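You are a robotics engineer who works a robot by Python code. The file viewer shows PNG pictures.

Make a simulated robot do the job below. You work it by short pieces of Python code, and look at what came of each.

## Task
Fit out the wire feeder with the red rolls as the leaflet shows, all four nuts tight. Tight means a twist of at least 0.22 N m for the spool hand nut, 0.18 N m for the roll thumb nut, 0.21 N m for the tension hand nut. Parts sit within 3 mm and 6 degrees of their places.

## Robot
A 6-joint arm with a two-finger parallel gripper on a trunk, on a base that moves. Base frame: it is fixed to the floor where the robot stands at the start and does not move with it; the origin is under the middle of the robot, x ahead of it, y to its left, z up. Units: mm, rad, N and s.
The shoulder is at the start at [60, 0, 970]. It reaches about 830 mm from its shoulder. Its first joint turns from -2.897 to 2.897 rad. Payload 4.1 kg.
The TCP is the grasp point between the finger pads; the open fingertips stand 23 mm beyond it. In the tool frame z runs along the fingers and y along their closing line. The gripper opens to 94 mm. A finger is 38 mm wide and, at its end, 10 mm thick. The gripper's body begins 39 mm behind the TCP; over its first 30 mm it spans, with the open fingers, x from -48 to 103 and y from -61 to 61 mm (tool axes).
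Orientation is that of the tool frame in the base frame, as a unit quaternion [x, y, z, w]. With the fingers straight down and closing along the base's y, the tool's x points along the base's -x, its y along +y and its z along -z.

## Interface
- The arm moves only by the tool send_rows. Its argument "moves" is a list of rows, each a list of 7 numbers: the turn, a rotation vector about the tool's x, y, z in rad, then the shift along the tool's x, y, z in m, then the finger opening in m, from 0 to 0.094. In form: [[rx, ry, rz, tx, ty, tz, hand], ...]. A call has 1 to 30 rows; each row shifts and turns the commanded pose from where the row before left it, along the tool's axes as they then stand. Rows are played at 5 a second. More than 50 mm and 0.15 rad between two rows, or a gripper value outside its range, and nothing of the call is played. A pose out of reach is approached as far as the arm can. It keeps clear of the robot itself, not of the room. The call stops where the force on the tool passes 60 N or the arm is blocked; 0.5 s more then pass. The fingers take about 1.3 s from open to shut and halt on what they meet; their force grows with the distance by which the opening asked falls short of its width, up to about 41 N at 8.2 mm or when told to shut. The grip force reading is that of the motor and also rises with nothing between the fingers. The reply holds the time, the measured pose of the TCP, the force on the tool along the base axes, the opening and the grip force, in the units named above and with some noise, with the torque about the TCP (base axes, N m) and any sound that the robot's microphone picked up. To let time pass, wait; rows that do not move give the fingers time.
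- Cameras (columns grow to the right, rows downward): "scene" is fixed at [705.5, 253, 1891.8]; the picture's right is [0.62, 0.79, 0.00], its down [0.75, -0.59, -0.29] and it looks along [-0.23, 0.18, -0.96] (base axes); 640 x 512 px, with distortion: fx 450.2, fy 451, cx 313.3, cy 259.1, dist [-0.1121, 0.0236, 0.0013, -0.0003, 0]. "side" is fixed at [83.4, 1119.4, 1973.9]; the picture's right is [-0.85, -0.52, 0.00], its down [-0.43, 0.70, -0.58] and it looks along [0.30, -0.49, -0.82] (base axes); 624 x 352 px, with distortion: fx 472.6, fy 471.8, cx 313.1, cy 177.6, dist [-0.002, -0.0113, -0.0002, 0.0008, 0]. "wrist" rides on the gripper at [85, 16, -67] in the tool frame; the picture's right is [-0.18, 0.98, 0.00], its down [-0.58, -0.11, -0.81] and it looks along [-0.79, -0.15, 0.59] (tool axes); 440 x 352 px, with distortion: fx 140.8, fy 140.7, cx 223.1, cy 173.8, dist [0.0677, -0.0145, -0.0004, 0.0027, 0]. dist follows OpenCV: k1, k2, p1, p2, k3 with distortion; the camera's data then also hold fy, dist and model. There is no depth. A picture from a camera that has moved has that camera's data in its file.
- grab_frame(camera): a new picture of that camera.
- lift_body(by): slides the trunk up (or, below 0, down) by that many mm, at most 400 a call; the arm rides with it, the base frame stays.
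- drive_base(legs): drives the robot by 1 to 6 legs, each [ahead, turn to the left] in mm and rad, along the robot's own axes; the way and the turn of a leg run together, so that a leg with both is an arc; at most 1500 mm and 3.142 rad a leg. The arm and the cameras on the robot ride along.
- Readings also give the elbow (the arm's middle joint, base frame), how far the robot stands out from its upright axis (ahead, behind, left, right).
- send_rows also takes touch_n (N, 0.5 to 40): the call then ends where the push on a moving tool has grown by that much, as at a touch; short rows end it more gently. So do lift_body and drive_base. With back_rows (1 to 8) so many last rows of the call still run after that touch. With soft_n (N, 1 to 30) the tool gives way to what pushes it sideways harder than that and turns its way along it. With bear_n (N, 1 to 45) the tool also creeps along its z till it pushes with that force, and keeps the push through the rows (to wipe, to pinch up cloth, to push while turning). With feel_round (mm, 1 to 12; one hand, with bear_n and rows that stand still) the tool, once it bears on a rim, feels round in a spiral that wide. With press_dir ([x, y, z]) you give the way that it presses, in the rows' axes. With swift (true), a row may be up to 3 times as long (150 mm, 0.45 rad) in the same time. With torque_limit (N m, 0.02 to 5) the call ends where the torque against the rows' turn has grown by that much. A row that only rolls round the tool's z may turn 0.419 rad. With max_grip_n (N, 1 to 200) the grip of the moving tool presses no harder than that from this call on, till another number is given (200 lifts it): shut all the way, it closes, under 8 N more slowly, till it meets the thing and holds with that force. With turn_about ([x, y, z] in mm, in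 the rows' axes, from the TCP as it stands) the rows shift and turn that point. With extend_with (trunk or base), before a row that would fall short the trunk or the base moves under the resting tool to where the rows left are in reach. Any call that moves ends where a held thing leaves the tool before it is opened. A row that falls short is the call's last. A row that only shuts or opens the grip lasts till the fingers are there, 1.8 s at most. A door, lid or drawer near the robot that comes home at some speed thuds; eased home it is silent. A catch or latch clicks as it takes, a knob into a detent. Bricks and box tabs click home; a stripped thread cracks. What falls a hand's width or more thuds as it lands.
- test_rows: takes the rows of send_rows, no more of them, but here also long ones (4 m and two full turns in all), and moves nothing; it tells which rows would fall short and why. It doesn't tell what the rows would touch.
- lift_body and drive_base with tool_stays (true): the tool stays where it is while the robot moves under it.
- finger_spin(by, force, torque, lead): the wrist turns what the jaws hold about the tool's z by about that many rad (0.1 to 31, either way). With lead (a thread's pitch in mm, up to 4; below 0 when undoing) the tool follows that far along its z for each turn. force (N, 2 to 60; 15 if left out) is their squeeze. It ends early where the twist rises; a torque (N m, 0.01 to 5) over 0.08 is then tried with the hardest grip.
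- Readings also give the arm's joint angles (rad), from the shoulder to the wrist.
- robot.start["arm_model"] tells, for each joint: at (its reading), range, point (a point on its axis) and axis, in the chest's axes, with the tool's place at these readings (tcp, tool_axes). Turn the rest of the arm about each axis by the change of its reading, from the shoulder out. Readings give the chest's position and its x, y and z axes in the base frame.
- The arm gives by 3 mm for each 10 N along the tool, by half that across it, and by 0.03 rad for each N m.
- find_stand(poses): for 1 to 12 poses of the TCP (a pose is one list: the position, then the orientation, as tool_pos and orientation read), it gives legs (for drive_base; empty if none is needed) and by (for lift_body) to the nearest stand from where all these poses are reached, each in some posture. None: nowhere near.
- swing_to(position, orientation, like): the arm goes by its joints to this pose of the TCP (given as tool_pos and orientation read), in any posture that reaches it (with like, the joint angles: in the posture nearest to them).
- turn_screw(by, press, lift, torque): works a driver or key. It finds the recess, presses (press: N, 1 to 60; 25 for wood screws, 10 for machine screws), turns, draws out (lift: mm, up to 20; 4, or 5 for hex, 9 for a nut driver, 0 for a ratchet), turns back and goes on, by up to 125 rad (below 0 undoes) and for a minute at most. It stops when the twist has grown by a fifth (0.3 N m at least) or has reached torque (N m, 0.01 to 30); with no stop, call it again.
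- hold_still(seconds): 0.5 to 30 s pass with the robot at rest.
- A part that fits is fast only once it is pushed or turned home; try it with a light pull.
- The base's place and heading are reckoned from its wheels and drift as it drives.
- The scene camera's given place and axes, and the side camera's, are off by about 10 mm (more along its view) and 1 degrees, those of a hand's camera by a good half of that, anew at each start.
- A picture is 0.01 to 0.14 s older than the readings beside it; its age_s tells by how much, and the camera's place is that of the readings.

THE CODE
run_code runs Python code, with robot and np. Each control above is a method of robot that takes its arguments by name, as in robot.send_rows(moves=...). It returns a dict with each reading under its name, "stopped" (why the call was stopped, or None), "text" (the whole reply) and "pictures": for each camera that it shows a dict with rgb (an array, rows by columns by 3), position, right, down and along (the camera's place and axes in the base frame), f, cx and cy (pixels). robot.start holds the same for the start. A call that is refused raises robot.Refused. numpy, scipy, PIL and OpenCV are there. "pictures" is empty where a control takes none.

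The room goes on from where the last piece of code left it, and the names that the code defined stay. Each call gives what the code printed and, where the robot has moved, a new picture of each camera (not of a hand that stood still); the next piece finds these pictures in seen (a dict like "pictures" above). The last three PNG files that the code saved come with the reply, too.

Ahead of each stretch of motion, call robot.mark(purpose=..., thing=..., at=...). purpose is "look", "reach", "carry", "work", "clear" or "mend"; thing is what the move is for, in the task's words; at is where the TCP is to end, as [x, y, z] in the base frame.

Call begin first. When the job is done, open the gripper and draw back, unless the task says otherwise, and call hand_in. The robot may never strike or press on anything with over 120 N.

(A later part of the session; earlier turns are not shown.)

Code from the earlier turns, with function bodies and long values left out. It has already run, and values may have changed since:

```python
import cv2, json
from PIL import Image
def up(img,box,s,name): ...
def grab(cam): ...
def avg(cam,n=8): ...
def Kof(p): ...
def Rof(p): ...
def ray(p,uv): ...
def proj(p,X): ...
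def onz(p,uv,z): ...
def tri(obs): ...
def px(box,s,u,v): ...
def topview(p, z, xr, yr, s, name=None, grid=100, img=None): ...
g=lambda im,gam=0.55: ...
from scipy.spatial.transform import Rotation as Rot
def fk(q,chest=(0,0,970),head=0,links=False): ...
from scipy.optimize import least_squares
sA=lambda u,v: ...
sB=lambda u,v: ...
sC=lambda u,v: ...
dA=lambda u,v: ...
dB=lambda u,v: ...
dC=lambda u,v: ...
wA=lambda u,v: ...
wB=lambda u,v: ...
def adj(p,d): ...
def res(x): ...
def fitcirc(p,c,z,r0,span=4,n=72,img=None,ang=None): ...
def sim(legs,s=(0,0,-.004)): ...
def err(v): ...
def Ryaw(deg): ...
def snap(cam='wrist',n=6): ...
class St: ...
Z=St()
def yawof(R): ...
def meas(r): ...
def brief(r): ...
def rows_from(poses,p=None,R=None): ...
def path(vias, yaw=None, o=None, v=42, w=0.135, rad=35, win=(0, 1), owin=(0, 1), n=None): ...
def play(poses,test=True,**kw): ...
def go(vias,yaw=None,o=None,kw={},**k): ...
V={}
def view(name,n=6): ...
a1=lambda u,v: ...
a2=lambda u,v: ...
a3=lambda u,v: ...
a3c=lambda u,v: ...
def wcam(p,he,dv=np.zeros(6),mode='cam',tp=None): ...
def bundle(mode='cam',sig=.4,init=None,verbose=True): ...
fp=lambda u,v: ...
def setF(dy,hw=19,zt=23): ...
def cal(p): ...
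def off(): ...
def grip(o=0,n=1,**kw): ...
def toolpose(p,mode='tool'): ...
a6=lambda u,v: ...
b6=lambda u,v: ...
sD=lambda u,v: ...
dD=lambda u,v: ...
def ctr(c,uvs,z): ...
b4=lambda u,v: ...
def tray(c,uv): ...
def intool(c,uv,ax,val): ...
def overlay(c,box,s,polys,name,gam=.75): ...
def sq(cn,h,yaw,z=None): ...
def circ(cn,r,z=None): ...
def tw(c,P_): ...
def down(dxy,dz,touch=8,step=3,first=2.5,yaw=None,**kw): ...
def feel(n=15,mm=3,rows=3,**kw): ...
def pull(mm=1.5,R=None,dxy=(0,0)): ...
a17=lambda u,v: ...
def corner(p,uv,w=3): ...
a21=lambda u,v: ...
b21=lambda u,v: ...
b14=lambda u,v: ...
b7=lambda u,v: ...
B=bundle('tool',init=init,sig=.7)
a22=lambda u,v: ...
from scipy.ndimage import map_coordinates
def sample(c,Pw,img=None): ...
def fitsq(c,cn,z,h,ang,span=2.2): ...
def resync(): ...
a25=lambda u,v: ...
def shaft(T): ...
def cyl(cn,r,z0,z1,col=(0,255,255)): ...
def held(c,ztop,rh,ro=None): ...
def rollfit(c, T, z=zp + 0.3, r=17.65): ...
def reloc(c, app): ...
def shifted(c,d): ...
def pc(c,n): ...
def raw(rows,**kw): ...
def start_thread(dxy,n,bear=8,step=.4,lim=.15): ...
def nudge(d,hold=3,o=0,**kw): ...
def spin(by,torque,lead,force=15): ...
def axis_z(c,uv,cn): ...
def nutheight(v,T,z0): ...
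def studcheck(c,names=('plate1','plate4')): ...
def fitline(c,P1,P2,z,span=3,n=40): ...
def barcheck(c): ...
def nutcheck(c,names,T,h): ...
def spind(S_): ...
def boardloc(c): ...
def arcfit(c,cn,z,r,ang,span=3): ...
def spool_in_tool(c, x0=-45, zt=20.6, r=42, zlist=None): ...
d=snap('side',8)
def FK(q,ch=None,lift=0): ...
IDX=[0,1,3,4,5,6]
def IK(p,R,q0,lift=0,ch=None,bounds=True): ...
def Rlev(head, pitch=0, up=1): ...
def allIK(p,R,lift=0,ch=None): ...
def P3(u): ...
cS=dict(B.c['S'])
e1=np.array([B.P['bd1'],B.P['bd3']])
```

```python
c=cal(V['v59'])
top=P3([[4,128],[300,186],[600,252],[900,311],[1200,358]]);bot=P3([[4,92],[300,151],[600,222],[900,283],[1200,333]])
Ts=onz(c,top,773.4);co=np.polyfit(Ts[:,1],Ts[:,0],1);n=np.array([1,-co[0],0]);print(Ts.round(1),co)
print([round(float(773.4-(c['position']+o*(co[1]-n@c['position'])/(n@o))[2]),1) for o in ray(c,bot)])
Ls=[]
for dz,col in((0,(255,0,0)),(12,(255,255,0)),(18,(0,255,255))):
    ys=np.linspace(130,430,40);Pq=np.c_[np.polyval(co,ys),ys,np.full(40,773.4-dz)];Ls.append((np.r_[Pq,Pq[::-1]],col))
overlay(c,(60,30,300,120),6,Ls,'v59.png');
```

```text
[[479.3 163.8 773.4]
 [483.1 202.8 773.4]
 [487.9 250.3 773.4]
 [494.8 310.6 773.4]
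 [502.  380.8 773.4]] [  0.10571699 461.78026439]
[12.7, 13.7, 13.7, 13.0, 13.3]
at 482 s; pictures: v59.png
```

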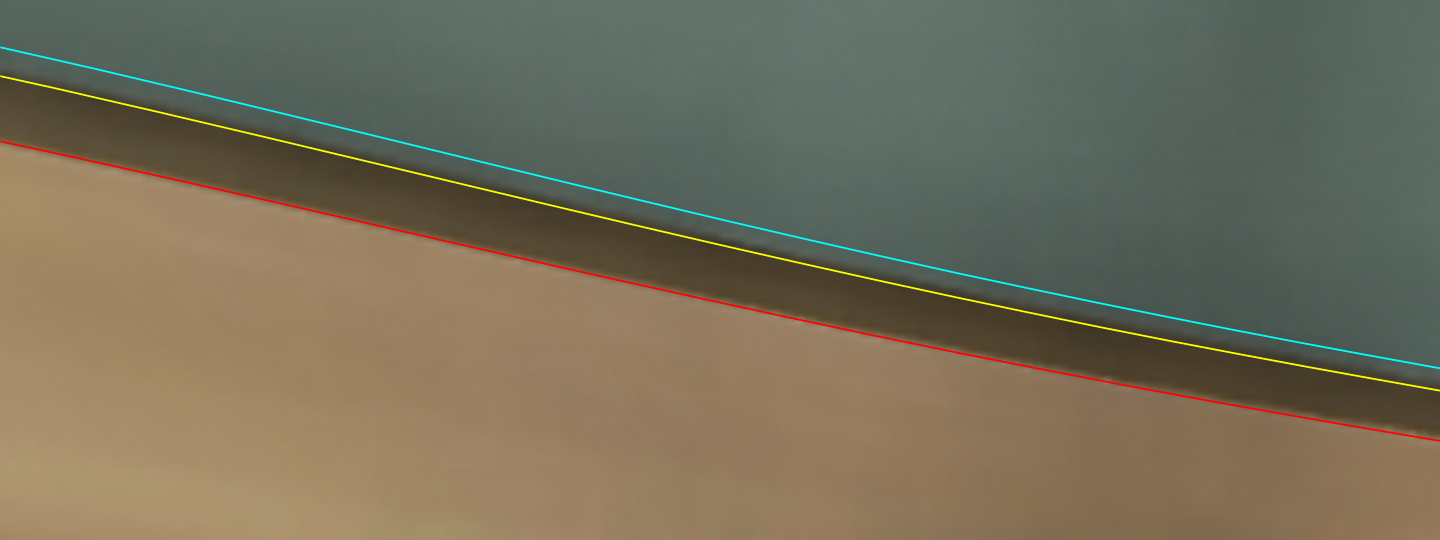

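```python
def edgefit(c,xs,yf,z,span=8):
    out=[]
    for x in xs:
        ys=yf(x)+np.arange(-span,span,.1);v=sample(c,np.c_[np.full_like(ys,x),ys,np.full_like(ys,z)]);u=v[:,0]-v[:,1]
        lo,hi=u[:20].mean(),u[-20:].mean();out.append((x,ys[0]+.1*np.sum(np.clip((hi-u)/(hi-lo),0,1))))
    return np.array(out)
yedge=lambda x:67.83+(x-468.13)*(36.57-67.83)/(766.32-468.13)
E=edgefit(cS,np.arange(480,760,20.),yedge,773.3);print('scene',(E[:,1]-yedge(E[:,0])).round(1))
c=cal(V['v68']);E=edgefit(c,np.array([520,530,540,630,650,670,690,710.]),yedge,773.4);print('wrist',(E[:,1]-yedge(E[:,0])).round(1))
c2=boardloc(c);E=edgefit(c2,np.array([520,530,540,630,650,670,690,710.]),yedge,773.4);print('wrist reloc',(E[:,1]-yedge(E[:,0])).round(1))
print('spool scene',fitcirc(cS,(702.3,145.5),818.5,49.8,4,ang=np.radians(np.linspace(-110,70,50))),fitcirc(cS,(702.3,145.5),818.5,8,3))
print('white scene',fitcirc(cS,B.P['white'],785,16,3,ang=np.radians(np.linspace(-200,-20,30))),'green',fitcirc(cS,B.P['green'],793.1,18,3),'black',fitcirc(cS,B.P['black'],791,20,3))
# hand as sample points in the tool frame
def boxpts(x,y,z,st=6):
    ax=[np.linspace(a,b,max(2,int(np.ceil((b-a)/st))+1)) for a,b in(x,y,z)];G=np.stack(np.meshgrid(*ax,indexing='ij'),-1)
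    m=np.zeros(G.shape[:3],bool);m[[0,-1]]=1;m[:,[0,-1]]=1;m[:,:,[0,-1]]=1;return G[m]
def handpts(o):
    F=[]
    for sg in(1,-1):
        for t,z in((10,(1,23)),(13.3,(-26,1)),(15,(-39,-26))):
            F.append(boxpts((-19,19),sorted((sg*o/2,sg*(o/2+t))),z,4))
    th=np.linspace(0,2*np.pi,24,endpoint=False)
    return dict(fing=np.vstack(F),body=np.vstack([boxpts((-48,30),(-49,49),(-58,-39)),boxpts((-48,40),(-52,52),(-100,-58),8)]),cam=boxpts((68,105),(-3,35),(-92,-48)),
        wrist=np.vstack([np.c_[r*np.cos(th),r*np.sin(th),np.full(24,z)] for r,z in((45,-105),(45,-130),(60,-150),(62,-177),(55,-205),(20,-235))]))
def sd_cyl(P_,c_,r,z0,z1):
    a=np.linalg.norm(P_[:,:2]-c_[:2],axis=1)-r;b=np.maximum(z0-P_[:,2],P_[:,2]-z1);return np.hypot(np.maximum(a,0),np.maximum(b,0))+np.minimum(np.maximum(a,b),0)
def sd_poly(P_,Q,z0,z1):
    Q=np.array(Q,float)[:,:2];m=Q.mean(0);ds=[]
    for i in range(len(Q)):
        e=Q[(i+1)%len(Q)]-Q[i];n=np.array([e[1],-e[0]])/np.linalg.norm(e);n*=np.sign(n@(Q[i]-m));ds.append((P_[:,:2]-Q[i])@n)
    a=np.max(ds,0);b=np.maximum(z0-P_[:,2],P_[:,2]-z1);return np.hypot(np.maximum(a,0),np.maximum(b,0))+np.minimum(np.maximum(a,b),0)
OBS=dict(board=lambda P_:sd_poly(P_,[B.P[k] for k in('bd1','bd2','bd4','bd3')],760,773.4),bench=lambda P_:sd_poly(P_,[(319,-2.5),(385,1500),(880,1500),(814,-24)],700,760.4),
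 white=lambda P_:sd_cyl(P_,B.P['white'],16,773,785),green=lambda P_:sd_cyl(P_,B.P['green'],19,773,793.2),black=lambda P_:sd_cyl(P_,B.P['black'],21,773,791),
 wall=lambda P_:830-P_[:,0],plate=lambda P_:sd_poly(P_,[B.P['plate%d'%i] for i in(1,2,3,4)],845,856.5),
 parts=lambda P_:sd_poly(P_,[(415,495),(424,712),(500,710),(497,495)],856,903),
 leaf=lambda P_:np.maximum(np.maximum(440-P_[:,1],P_[:,2]-1030),((607+(P_[:,1]-450)*.04-P_[:,0])*.857+(P_[:,2]-767)*.515)))
def clear(poses,obs=None,extra=None,thr=25):
    obs=dict(OBS,**(obs or {}));res={}
    for i,(p,R,o) in enumerate(poses):
        H=handpts(o)
        if extra is not None: H['held']=extra
        for hn,Hp in H.items():
            W=Hp@R.T+p
            for on,f in obs.items():
                if f is None: continue
                dd=f(W).min()
                if dd<res.get((hn,on),(1e9,))[0]: res[(hn,on)]=(round(float(dd),1),i)
    print({k:v for k,v in sorted(res.items(),key=lambda kv:kv[1]) if v[0]<thr})
def joints(poses,q0=None):
    q=np.array(Z.r['joint angles'] if q0 is None else q0);out=[]
    for p,R,o in poses:
        q,e=IK(p,R,q);out.append(np.r_[q[IDX],e])
    return np.array(out)
```

```text
scene [-0.8 -0.9 -1.  -0.9 -1.5 -1.1 -1.  -1.  -1.  -1.2 -0.9 -1.  -1.2 -1.2]
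wrist [-0.5 -5.1  0.3  1.3  1.4  1.1  1.2  1. ]
white [572.8  83.8] 8.14 0.1
black [692.8 283.3] 5.14 0.19
(array([633.3, 256.6]), np.float64(84.1), np.float64(10.56), np.float64(0.12))
d [-0.32 -1.21  0.09] [ 0.13  0.1   0.41  0.06 -0.54 -0.16  0.01]
wrist reloc [-0.1 -5.3 -0.9 -0.1  0.  -0.2 -0.1 -0.3]
spool scene (array([702.48611448, 144.77261587]), np.float64(49.83266449799826), np.float64(0.11356025027238559)) (array([702.63152434, 146.16386037]), np.float64(6.448823736220912), np.float64(0.253703474938912))
white scene (array([572.35422057,  82.49295009]), np.float64(16.247904308347536), np.float64(0.09617558847305219)) green (array([633.76279163, 255.71789273]), np.float64(17.12260297588976), np.float64(0.1498871886814488)) black (array([693.55185117, 281.79984543]), np.float64(20.319720920327484), np.float64(0.44780293579213115))
at 482 s; pictures: none, as the robot has not moved
```

```python
C0=np.array([702.5,145.8]);C1=np.array([682.,60.]);PSI=np.degrees(np.arctan2(*(C1-C0)[::-1]));print(PSI)
def ease(N):
    wt=np.minimum(1,np.minimum(np.arange(N)+.8,np.arange(N)[::-1]+.6)/2.6);return np.cumsum(wt)/wt.sum()
def sm(x): x=np.clip(x,0,1);return x*x*(3-2*x)
a0=np.degrees(np.arctan2(*(C0-Z.p[:2])[::-1]));r0=np.linalg.norm(C0-Z.p[:2]);poses=[]
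for s_ in ease(17):
    a=a0+(PSI-a0)*s_;rr=r0+(76-r0)*sm(s_/.15)+(65-76)*sm((s_-.7)/.3);z=797.7+25*sm(s_/.25)-23*sm((s_-.72)/.28)
    poses.append((np.r_[C0-rr*np.array([np.cos(np.radians(a)),np.sin(np.radians(a))]),z],Ryaw(PSI*s_),60*sm(s_/.7)))
clear(poses,dict(spool=lambda P_:sd_cyl(P_,C0,50,773,818.5)))
print(joints(poses)[[0,8,-1]].round(2),poses[-1][0])
robot.mark(purpose='mend',thing='blue spool',at=[float(x) for x in poses[-1][0]])
play(poses)
c=cal(view('v69'));print(spool_in_tool(c,-65,23.3))
```

```text
-103.43762911514104
{('fing', 'spool'): (0.6, 0), ('fing', 'board'): (1.8, 0), ('fing', 'green'): (11.2, 12), ('fing', 'bench'): (14.8, 0), ('fing', 'black'): (15.5, 9), ('body', 'spool'): (18.7, 0)}
[[ 0.27  0.73  1.6   0.    0.82 -0.3   0.  ]
 [ 0.15  0.71  1.54  0.    0.89  0.76  0.  ]
 [ 0.12  0.92  1.23  0.    0.99  1.61  0.  ]] [717.60513719 209.02052539 799.7       ]
t 485.6 pos [719.4 209.5 799.5] yaw -103.4 tilt [-0.52 -0.27] F [0.3, -0.2, -0.2] T [0.01, 0.04, -0.01] open 60.3 grip 0.0 q7 1.618 trunk 190.0 {"joints allow a turn about the tool's z of": [1.396, -4.538]}
   off cmd [ 1.8  0.5 -0.2] rows 17
v69 cam in tool [ 83.9  15.3 -68.1]
  r 42.0 [-64.26  -1.28] 0.3
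  r 49.6 [-64.61  -1.11] 0.37
[-64.43283108  -1.19103001]
at 486 s; pictures: scene, wrist, side
```

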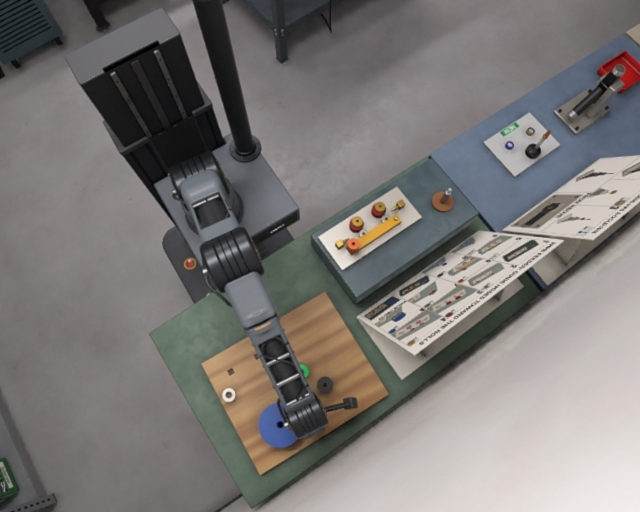

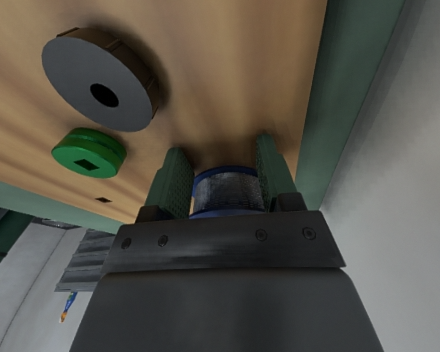

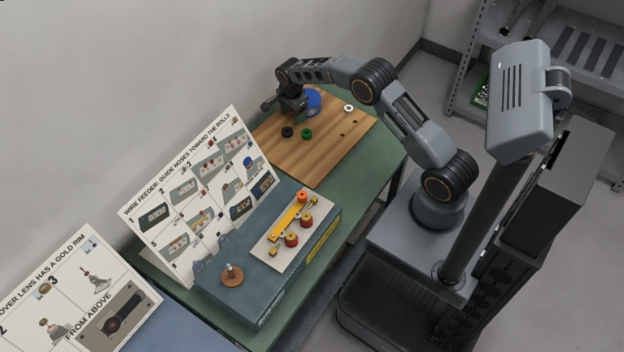

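```python
u=np.array([np.cos(np.radians(PSI)),np.sin(np.radians(PSI))]);end=np.r_[C1-58.2*u,798.2];p1=np.r_[Z.p[:2]+3*u,798.2]
robot.mark(purpose='work',thing='blue spool',at=[float(x) for x in end])
poses=[(p1,Z.R,60)]+[(p1+(end-p1)*s_,Z.R,60) for s_ in ease(12)]+[(end,Z.R,60)]*2
play(poses,touch_n=9)
c=cal(view('v70'));sp=spool_in_tool(c,-58,21.8);print(sp,tw(c,[*sp,0]))
s=snap('scene',6);cS=dict(B.c['S'],rgbf=s['rgbf'],rgb=s['rgb'])
overlay(cS,(170,360,330,512),6,[(np.linspace(e1[0],e1[1],20),(255,0,0)),(circ([682,59,818.5],49.8),(255,255,255))],'s.png');
Image.fromarray(cv2.resize(g(c['rgbf'],.7),None,fx=3,fy=3,interpolation=cv2.INTER_CUBIC)).save('w.png')
```

```text
t 490.2 pos [696.2 115.3 798. ] yaw -103.4 tilt [-0.43 -0.19] F [-1.2, 2.4, 1.1] T [-0.04, 0.0, -0.02] open 60.4 grip 1.4 q7 1.454 trunk 190.0 {'mean force': [0.03, 2.83, 1.0], "joints allow a turn about the tool's z of": [1.571, -4.363]}
   off cmd [ 0.7 -1.3 -0.2] rows 15
v70 cam in tool [ 84.5  15.4 -67.5]
  r 42.0 [-56.6    0.08] 0.24
  r 49.6 [-56.92   3.38] 0.71
[-56.75869822   1.72879669] [684.72237047  59.68781148 798.29507599]
at 490 s; pictures: scene, wrist, side, s.png, w.png
```

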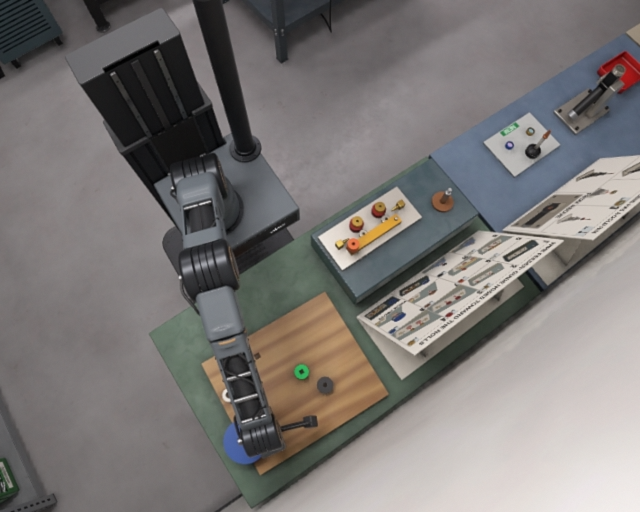

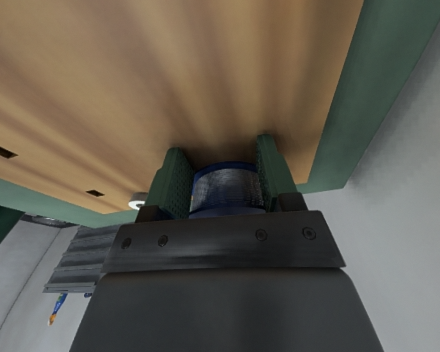

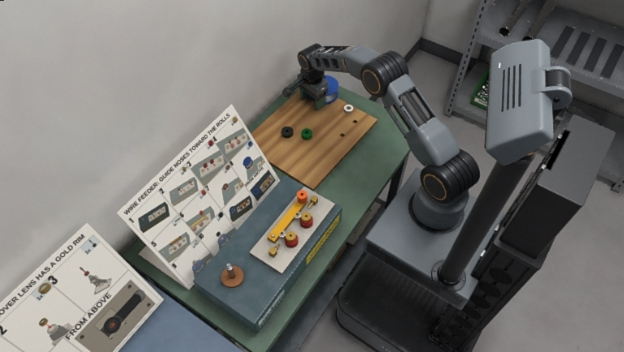

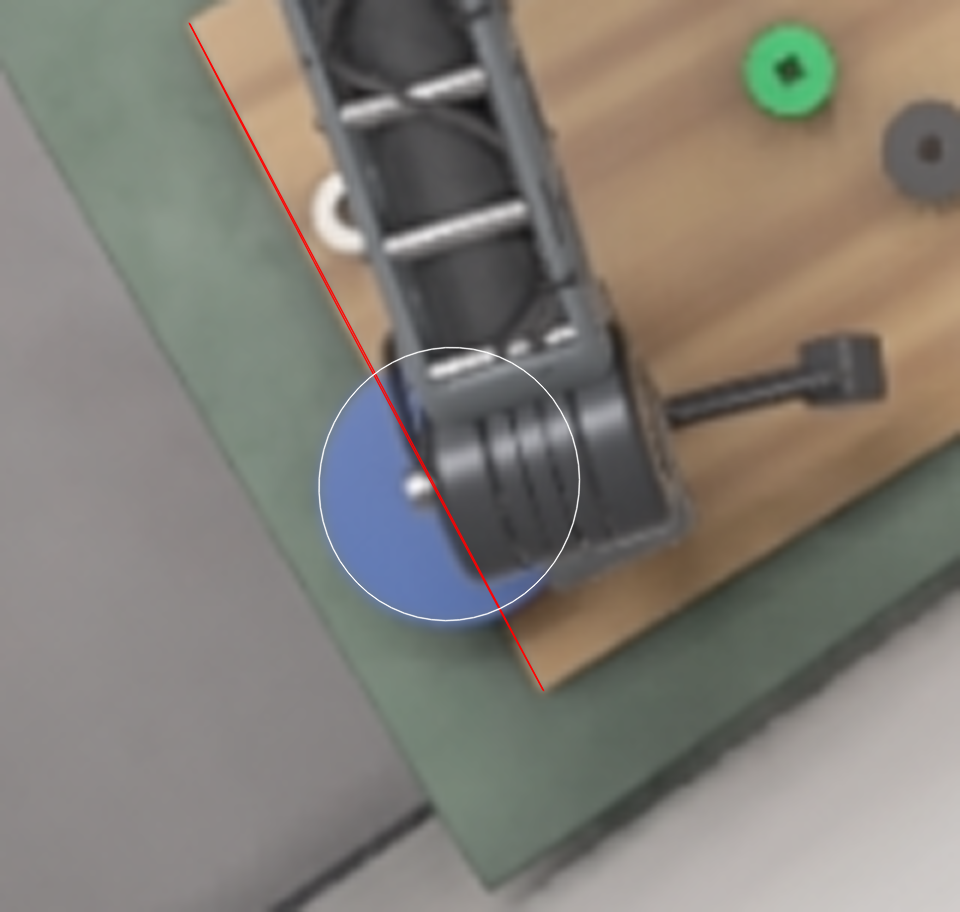

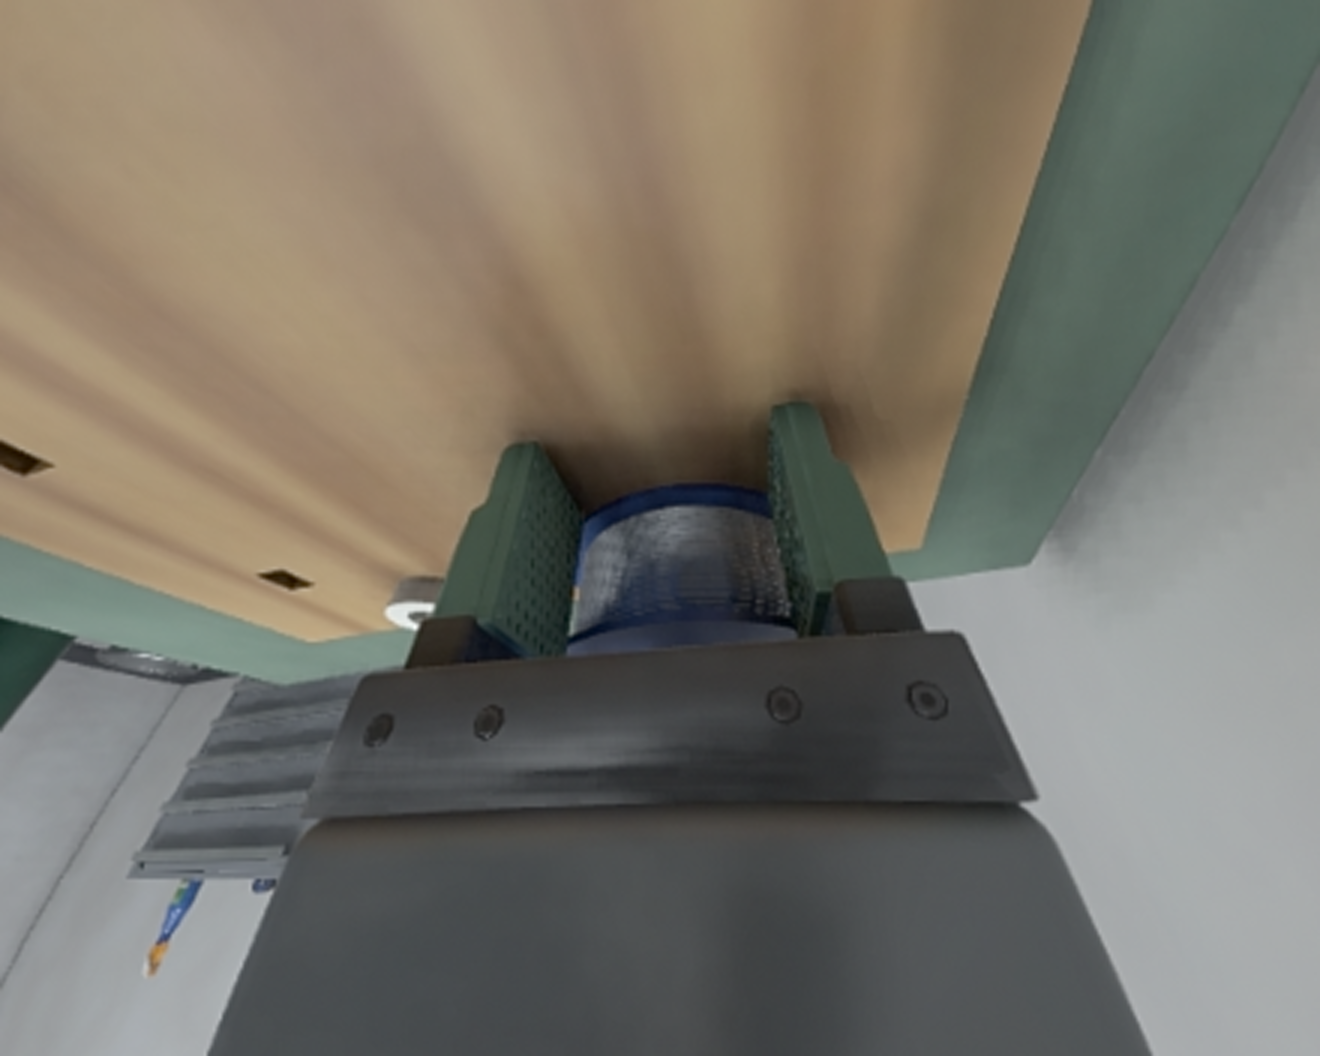

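```python
f_=fitcirc(cS,(684,58.5),818.5,49.8,4,ang=np.radians(np.linspace(-160,-20,50)));print(f_)
from scipy.spatial.transform import Slerp
def spline(vias,rad=35):
    P=[np.array(x,float) for x in vias];pts=[P[0]]
    for i in range(1,len(P)-1):
        a,b,c_=P[i-1],P[i],P[i+1];la=np.linalg.norm(b-a);lc=np.linalg.norm(c_-b)
        s0=b+(a-b)/la*min(rad,la/2);e=b+(c_-b)/lc*min(rad,lc/2)
        pts+=[(1-t)**2*s0+2*t*(1-t)*b+t*t*e for t in np.linspace(0,1,12)]
    pts.append(P[-1]);pts=np.array(pts);L=np.r_[0,np.cumsum(np.linalg.norm(np.diff(pts,axis=0),axis=1))]
    return lambda s_:np.array([np.interp(s_*L[-1],L,pts[:,k]) for k in range(3)])
def timed(fn,v=42,w=.13,n=400):
    # fn(s)->(p,R,o); rows spaced evenly by the larger of shift and turn, eased at both ends
    S=np.linspace(0,1,n);Ps=[fn(x) for x in S]
    cst=np.r_[0,np.cumsum([np.hypot(np.linalg.norm(b[0]-a[0])/v,Rot.from_matrix(a[1].T@b[1]).magnitude()/w*1.) for a,b in zip(Ps,Ps[1:])])]
    for N in range(2,61):
        e=ease(N)
        if np.diff(np.r_[0,e]).max()*cst[-1]<=1.1: break
    return [fn(x) for x in np.interp(e*cst[-1],cst,S)]
C1=np.array([684.3,58.6]);HD=60.;TH=8.5;OO=76.
hd=np.array([np.cos(np.radians(HD)),np.sin(np.radians(HD)),0]);RS=Rlev(HD,TH)
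def scoop(d_,h,R=None,o=OO):   # lower pad's tip edge d_ from the spool's axis, h above the board's top
    R=RS if R is None else R
    return np.r_[C1,773.4+h]-d_*hd-R@np.array([0,-o/2,23.])
pS=scoop(58,3);print(pS)
sp_=spline([Z.p,Z.p+[1,5,14],Z.p+[0,3,66],(668,45,892),pS+[-6,-10,72],pS+[-2,-3,25],pS],30)
sl=Slerp([0,1],Rot.from_matrix([Z.R,RS]))
fn=lambda s_:(sp_(s_),sl(sm((s_-.1)/.82)).as_matrix(),60+(OO-60)*sm((s_-.2)/.4))
poses=timed(fn);print(len(poses))
clear([fn(x) for x in np.linspace(.03,1,60)],dict(spool=lambda P_:sd_cyl(P_,C1,50,773,818.5)),thr=40)
print(joints(poses)[::2].round(2));print(robot.test_rows(moves=rows_from(poses))['text'])
```

```text
(array([683.4049615 ,  58.51247819]), np.float64(49.82203587950099), np.float64(0.18663301304142976))
[646.73469638  -6.46501447 817.38221926]
18
{('fing', 'spool'): (0.8, 0), ('fing', 'bench'): (6.1, 59), ('fing', 'board'): (9.5, 0), ('body', 'bench'): (21.8, 59), ('body', 'spool'): (26.4, 0)}
[[ 0.28  0.91  1.21  0.    1.02  1.45  0.  ]
 [ 0.32  0.79  1.27  0.1   1.    1.28  0.  ]
 [ 0.42  0.72  1.37  0.35  0.9   0.89  0.  ]
 [ 0.53  0.72  1.41  0.64  0.91  0.45  0.  ]
 [ 0.62  0.76  1.39  0.89  1.03  0.07  0.  ]
 [ 0.7   0.85  1.3   1.04  1.23 -0.21  0.  ]
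 [ 0.77  0.99  1.14  1.14  1.46 -0.39  0.  ]
 [ 0.81  1.2   0.88  1.22  1.7  -0.51  0.  ]
 [ 0.8   1.4   0.68  1.26  1.8  -0.57  0.  ]]
every row is in reach
at 490 s; pictures: scene, wrist, side
```

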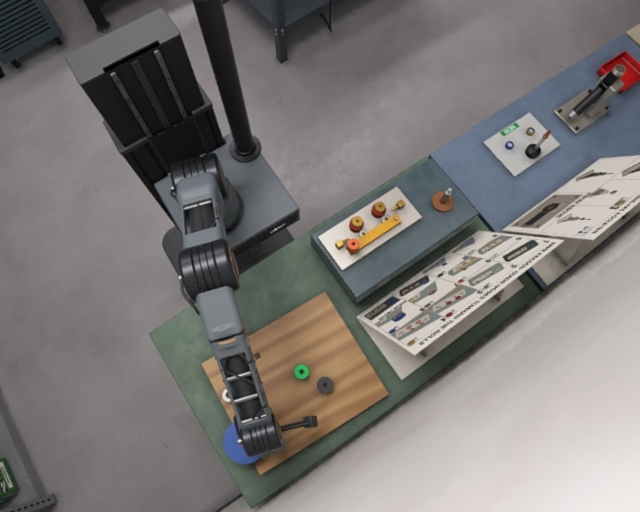

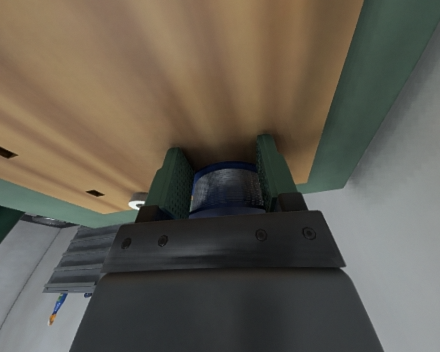

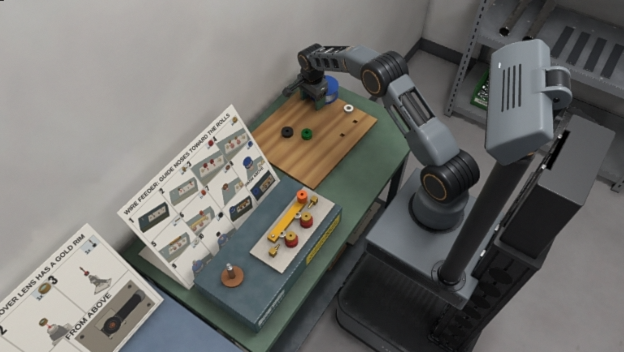

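```python
C1=np.array([683.7,58.6]);pS=scoop(60,7)
sp_=spline([Z.p,Z.p+[1.5,7,14],Z.p+[0,5,68],(668,45,896),pS+[-6,-10,72],pS+[-2,-3,25],pS],30)
poses=timed(fn,v=36,w=.12)
dd=[round(float(sd_cyl(handpts(o)['fing']@R.T+p,C1,50,773,818.5).min()),1) for p,R,o in poses];print(dd)
assert min(dd[1:])>4
robot.mark(purpose='reach',thing='blue spool',at=[float(x) for x in pS])
r=play(poses);print(r['joint angles'],'rot err',np.degrees(Rot.from_matrix(meas(r)[1]@RS.T).as_rotvec()).round(2))
c=cal(view('v71'))
s=snap('scene',6);cS=dict(B.c['S'],rgbf=s['rgbf'],rgb=s['rgb'])
print(fitcirc(cS,C1,818.5,49.8,4,ang=np.radians(np.linspace(-60,180,50))))
SPL=lambda C,z0:[(circ([*C,z0],49.8),(255,255,0)),(circ([*C,z0+45],49.8),(255,255,0))]
overlay(c,(60,40,380,280),4,SPL(C1,773.4)+[(np.r_[np.linspace(e1[0],e1[1],30),np.linspace(e1[1],e1[0],30)-[0,0,13]],(255,0,0))],'w.png',.7);
```

```text
[3.0, 4.2, 13.9, 20.7, 22.7, 22.8, 22.8, 22.8, 22.4, 21.9, 21.4, 21.0, 21.6, 24.4, 27.0, 24.3, 15.2, 11.3, 10.0]
t 494.4 pos [648.   -8.6 821.5] yaw -29.9 tilt [28.18 49.12] F [0.6, -0.4, -0.4] T [0.0, 0.0, 0.03] open 75.7 grip 0.0 q7 -0.562 trunk 190.0 {"joints allow a turn about the tool's z of": [3.491, -2.443]}
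   off cmd [ 2.9 -0.4  0.1] rows 19
[0.799, 1.424, 0.0, 0.649, 1.262, 1.796, -0.562] rot err [-0.18  0.22  0.15]
v71 cam in tool [ 85.6  16.3 -68.8]
(array([683.6269831 ,  59.24918732]), np.float64(50.04173336732253), np.float64(0.19782455321328385))
code25:9: RuntimeWarning: invalid value encountered in cast
  u=(proj(c,P_)-[x0,y0]+.5)*s-.5;cv2.polylines(im,[np.round(u*8).astype(np.int32)],True,col,1,cv2.LINE_AA,3)
at 494 s; pictures: scene, wrist, side, w.png
```

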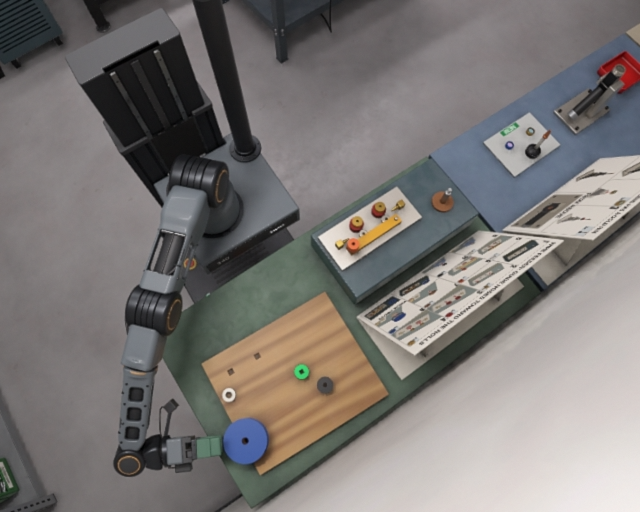

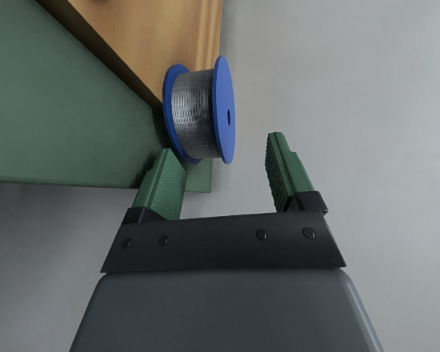

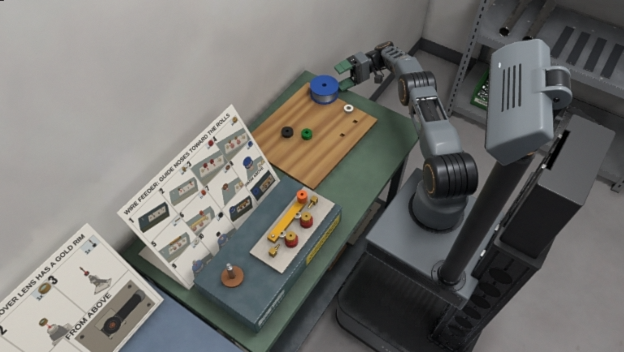

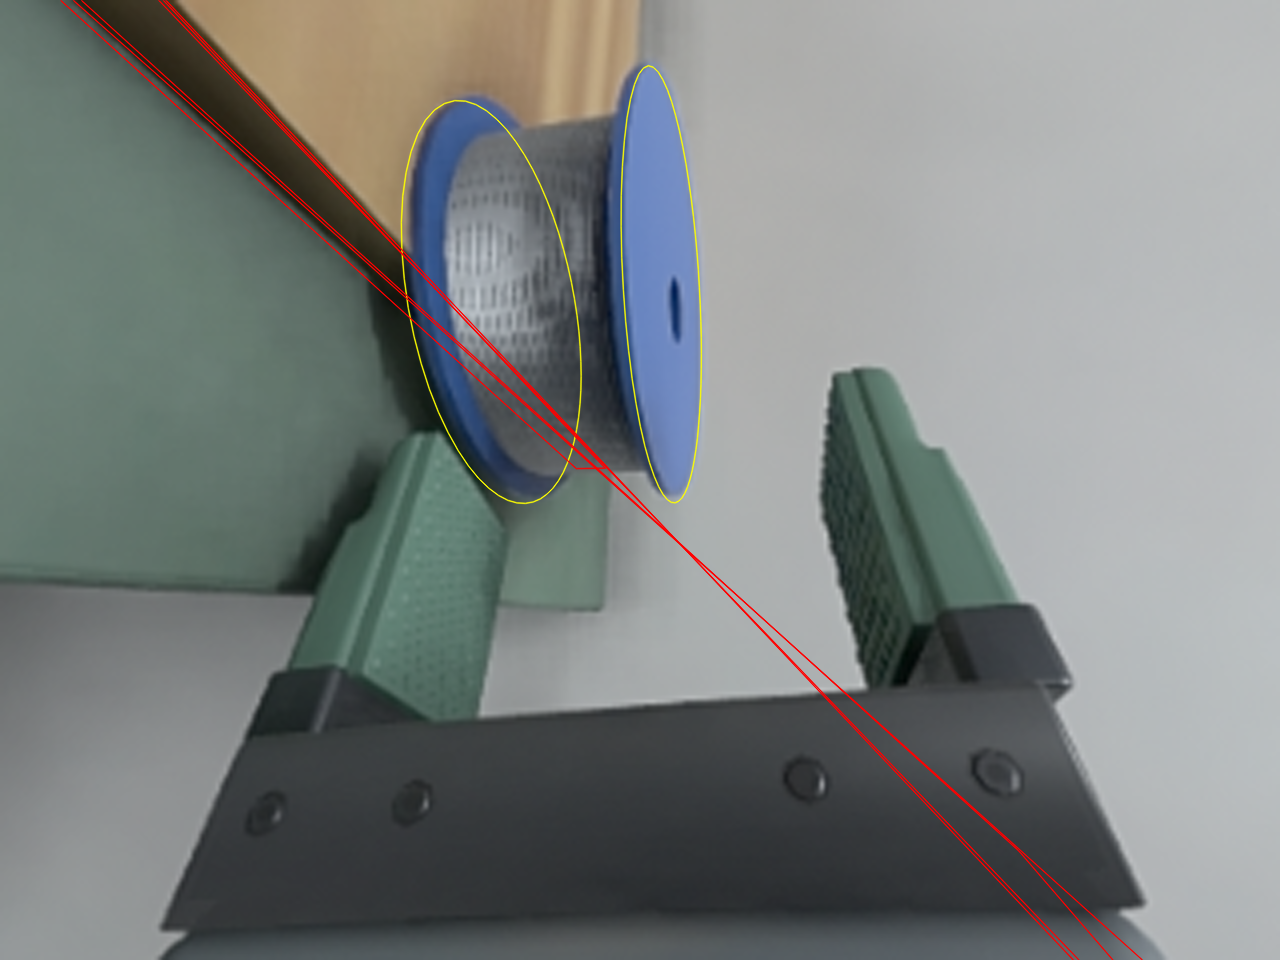

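```python
def fitcurves(c,model,x0,span=2.5,its=4,img=None,prior=None):
    # model(x)-> list of (N,3) open curves; edges are sought along the picture normals
    img=c['rgbf'] if img is None else img;x=np.array(x0,float)
    for it in range(its):
        E=[];N=[]
        for Cv in model(x):
            u=proj(c,Cv);t=np.gradient(u,axis=0);t/=np.linalg.norm(t,axis=1)[:,None];n=np.c_[-t[:,1],t[:,0]]
            sp2=span if it<2 else min(span,1.3);ss=np.arange(-sp2,sp2+.01,.1);uv=u[:,None]+n[:,None]*ss[None,:,None]
            v=np.stack([map_coordinates(img[...,k],[uv[...,1].ravel(),uv[...,0].ravel()],order=3,mode='nearest') for k in range(3)],-1).reshape(len(u),len(ss),3)
            G=np.linalg.norm(np.gradient(v,axis=1),axis=2);E.append(uv[np.arange(len(u)),G.argmax(1)]);N.append(n)
        ln=[len(e) for e in E];E=np.vstack(E);N=np.vstack(N)
        f=lambda x:np.r_[((proj(c,np.vstack(model(x)))-E)*N).sum(1),[] if prior is None else prior(x)]
        so=least_squares(f,x,loss='soft_l1',f_scale=.25);x=so.x
    rs=np.split(so.fun[:sum(ln)],np.cumsum(ln)[:-1]);print('  res',[(round(float(np.median(q)),2),round(float(np.median(np.abs(q))),2)) for q in rs]);return x
def arc(C,z,r,a0,a1,n=30):
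    a=np.radians(np.linspace(a0,a1,n));return np.c_[C[0]+r*np.cos(a),C[1]+r*np.sin(a),np.full(n,z)]
ac=np.degrees(np.arctan2(*(c['position'][:2]-C1)[::-1]));print(ac,c['position'])
def mS(x): return [arc(x,x[2],50,ac-75,ac+50),arc(x,x[2]+x[3],42,ac-60,ac+50),arc(x,x[2]+x[4]-x[3],50,ac-55,ac+55),arc(x,x[2]+x[4],50,ac+60,ac+290,50),arc(x,x[2]+3,50,ac-105,ac-75,8)]
xS=fitcurves(c,mS,[684.5,59.5,774.5,3,44.5],3.5);print(xS.round(2))
def mB(x):
    xs=np.linspace(592,632,25);return [np.c_[xs,yedge(xs)+x[0],np.full(25,xS[2])],np.c_[xs,yedge(xs)+x[0],np.full(25,xS[2]-x[1])]]
xB=fitcurves(c,mB,[0,12.5],3);print(xB.round(2))
overlay(c,(90,30,260,180),7,[(np.r_[q,q[::-1]],(255,255,0)) for q in mS(xS)+mB(xB)],'w.png',.7);
tipc=tw(c,[[19,-37.85,23],[-19,-37.85,23],[0,-47.85,23],[0,-51.15,1]]);print(tipc.round(2))
```

```text
-152.76056799306062 [541.09761607 -14.81177755 848.3865074 ]
  res [(0.01, 0.15), (-0.01, 0.2), (0.0, 0.14), (-0.01, 0.11), (1.6, 1.6)]
[686.5   61.27 775.77  -0.04  42.38]
  res [(0.01, 0.09), (-0.0, 0.0)]
[-1.16 13.  ]
[[639.88  15.61 780.63]
 [672.84  -3.3  780.54]
 [655.58   4.84 770.7 ]
 [644.51 -14.46 770.8 ]]
at 494 s; pictures: w.png
```

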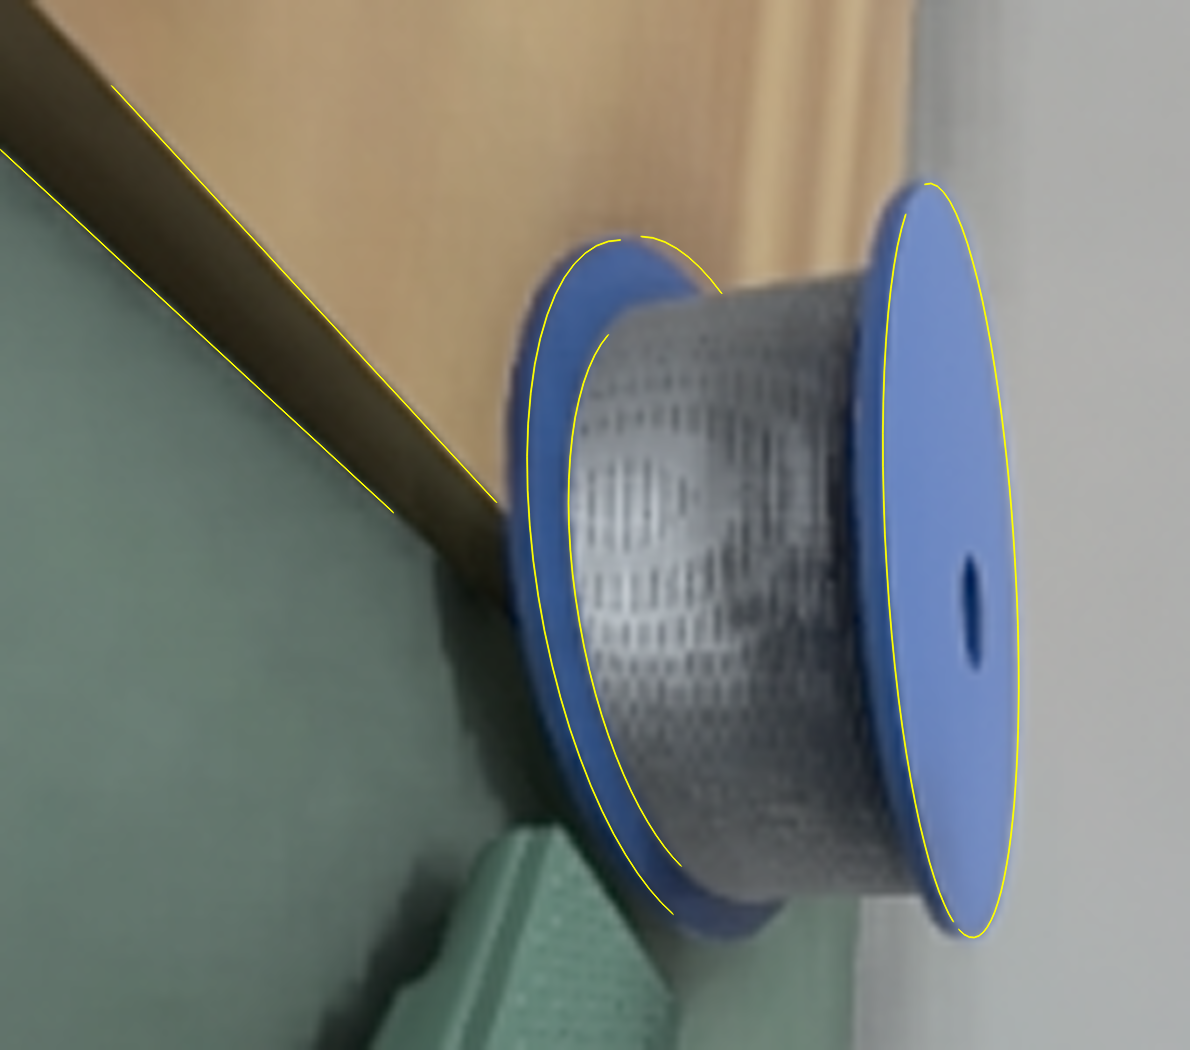

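```python
lat=RS[:,0];p0=Z.p.copy();pa=p0+7*hd+1.5*lat+[0,0,-8.5]
robot.mark(purpose='reach',thing='blue spool',at=[float(x) for x in pa+27*hd-[0,0,2]])
poses=[(p0+(pa-p0)*k,RS,OO) for k in(.5,1)]+[(pa-[0,0,.7*k],RS,OO) for k in range(1,8)]
r=play(poses,touch_n=2.5)
w=view('v72');c=cal(w);print(w['F'],w['T'],w['tp'],'cmd',pa)
def mS(x): return [arc(x,x[2]+2.8,50,ac-75,ac+20),arc(x,x[2]+2.8,42,ac-60,ac+30),arc(x,x[2]+45.1,50,ac-55,ac+55),arc(x,x[2]+45.1,50,ac+60,ac+290,50)]
xS=fitcurves(c,mS,[686.5,61.3,773],2);print(xS.round(2))
print(tw(c,[[19,-37.85,23],[-19,-37.85,23],[0,-47.85,23],[0,-51.15,1]]).round(2))
overlay(c,(90,30,260,220),6,[(np.r_[q,q[::-1]],(255,255,0)) for q in mS(xS)],'w.png',.65);
```

```text
t 496.6 pos [646.7  -3.6 812.2] yaw -29.9 tilt [28.25 49.08] F [1.2, -0.4, 0.3] T [-0.07, -0.07, 0.05] open 75.4 grip 0.0 q7 -0.597 trunk 190.0 {'stopped': "stopped in row 8: the force on the tool changed by as much as was asked; the commanded pose now lies on the row's line, as far along as the tool got", "joints allow a turn about the tool's z of": [3.491, -2.269], 'stopped in row 8': "the force on the tool changed by as much as was asked; the commanded pose now lies on the row's line, as far along as the tool got"}
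   off cmd [0. 0. 0.] rows 9
v72 cam in tool [ 85.2  15.2 -68.1]
Traceback (most recent call last):
  File "code111", line 6, in <module>
    w=view('v72');c=cal(w);print(w['F'],w['T'],w['tp'],'cmd',pa)
                                 ~^^^^^
KeyError: 'F'
at 497 s; pictures: scene, wrist, side
```

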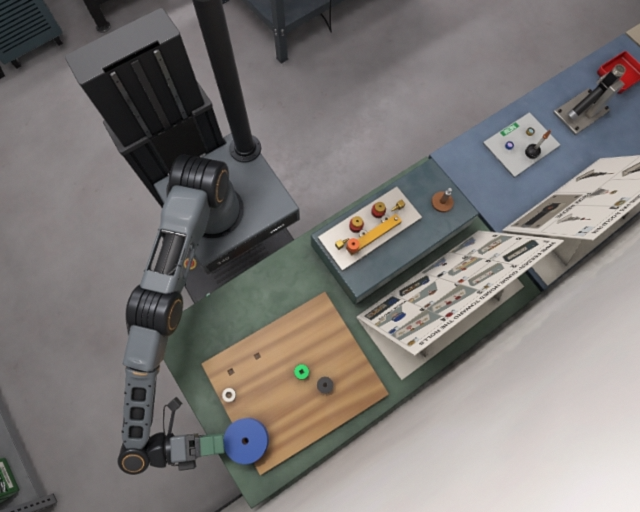

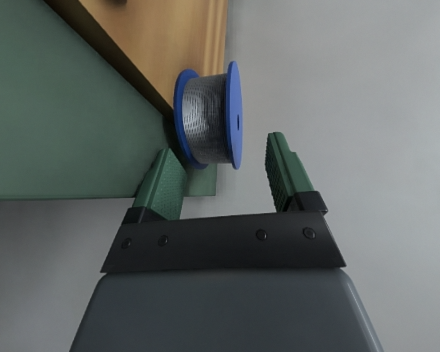

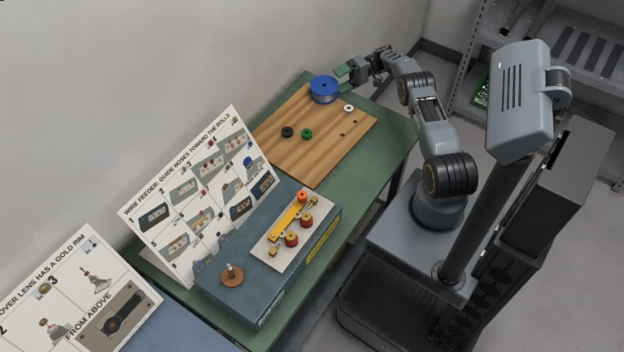

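```python
c=cal(V['v72']);print('cmd',pa,'T_p',c['T_p'])
def mS(x): return [arc(x,x[2]+2.8,50,ac-75,ac+20),arc(x,x[2]+2.8,42,ac-60,ac+30),arc(x,x[2]+45.1,50,ac-55,ac+55),arc(x,x[2]+45.1,50,ac+60,ac+290,50)]
xS=fitcurves(c,mS,[684.5,61.3,774.5],2);print(xS.round(2))
tp_=tw(c,[[19,-37.85,23],[-19,-37.85,23],[0,-47.85,23],[0,-51.15,1],[0,-37.85,23]]);print(tp_.round(2))
dv=np.r_[xS[:2],0]-tp_[4]*[1,1,0];print('d',dv@hd,'lat',dv@lat,'pad below spool',xS[2]-tp_[4,2])
overlay(c,(90,30,260,220),6,[(np.r_[q,q[::-1]],(255,255,0)) for q in mS(xS)],'w.png',.65);
```

```text
cmd [647.33565828  -1.38488745 812.88221926] T_p [646.7  -3.6 812.2]
  res [(-0.0, 0.15), (0.05, 0.2), (0.1, 0.1), (0.1, 0.1)]
[685.14  60.23 774.12]
[[638.64  20.58 771.3 ]
 [671.58   1.64 771.26]
 [654.34   9.79 761.4 ]
 [643.25  -9.5  761.5 ]
 [655.11  11.11 771.28]]
d 57.556703185435445 lat -1.4446720012131864 pad below spool 2.8437084279473765
at 497 s; pictures: w.png
```

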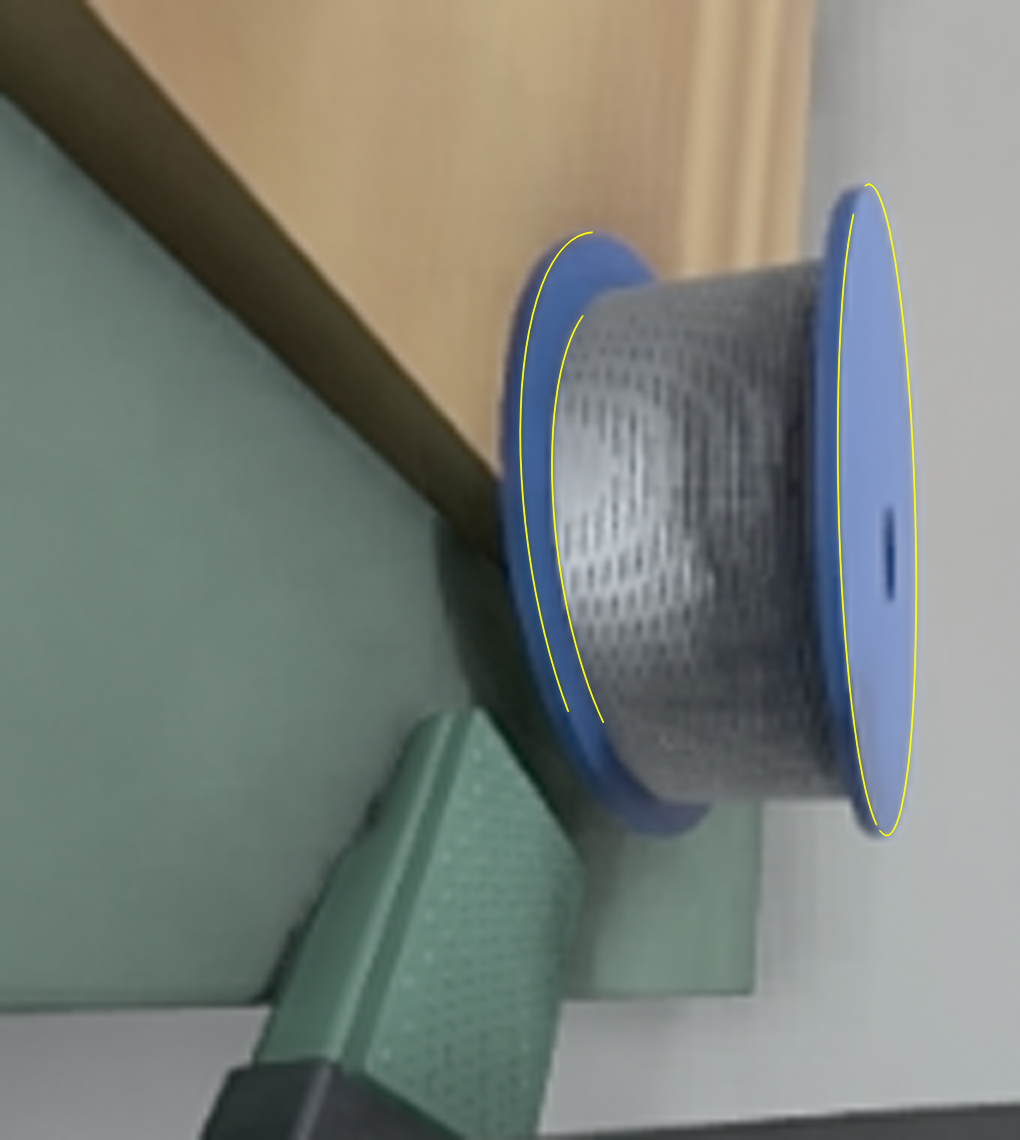

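```python
Z.R=RS;p0=Z.p.copy();pa=p0+29*hd-1.2*lat
robot.mark(purpose='reach',thing='blue spool',at=[float(x) for x in pa])
r=play([(p0+(pa-p0)*k,RS,OO) for k in ease(7)]+[(pa,RS,OO)]*2,touch_n=9)
c=cal(view('v73'))
def mS(x): return [arc(x,x[2]+2.8,50,ac-75,ac+20),arc(x,x[2]+2.8,42,ac-60,ac+30),arc(x,x[2]+45.1,50,ac-55,ac+55),arc(x,x[2]+45.1,50,ac+60,ac+290,50)]
xS=fitcurves(c,mS,[685.5,60.5,773.6],2);print(xS.round(2))
tp_=tw(c,[[0,-37.85,23]])[0];dv=np.r_[xS[:2],0]-tp_*[1,1,0];print('d',dv@hd,'lat',dv@lat,'pad below spool',xS[2]-tp_[2])
overlay(c,(110,60,320,250),6,[(np.r_[q,q[::-1]],(255,255,0)) for q in mS(xS)],'w.png',.65);
```

```text
t 498.7 pos [662.2  20.8 811.7] yaw -30.0 tilt [28.3 49. ] F [0.0, -1.2, -1.1] T [-0.06, 0.0, -0.01] open 75.8 grip 0.4 q7 -0.63 trunk 190.0 {'mean force': [-1.04, -1.54, -0.32], "joints allow a turn about the tool's z of": [3.491, -2.269]}
   off cmd [-0.  -0.1 -0.5] rows 9
v73 cam in tool [ 85.6  15.6 -67.1]
  res [(0.04, 0.15), (-0.01, 0.1), (0.09, 0.1), (0.1, 0.19)]
[685.47  60.65 773.58]
d 29.36424755764513 lat -0.3677713424357191 pad below spool 2.867376512115129
at 499 s; pictures: scene, wrist, side, w.png
```

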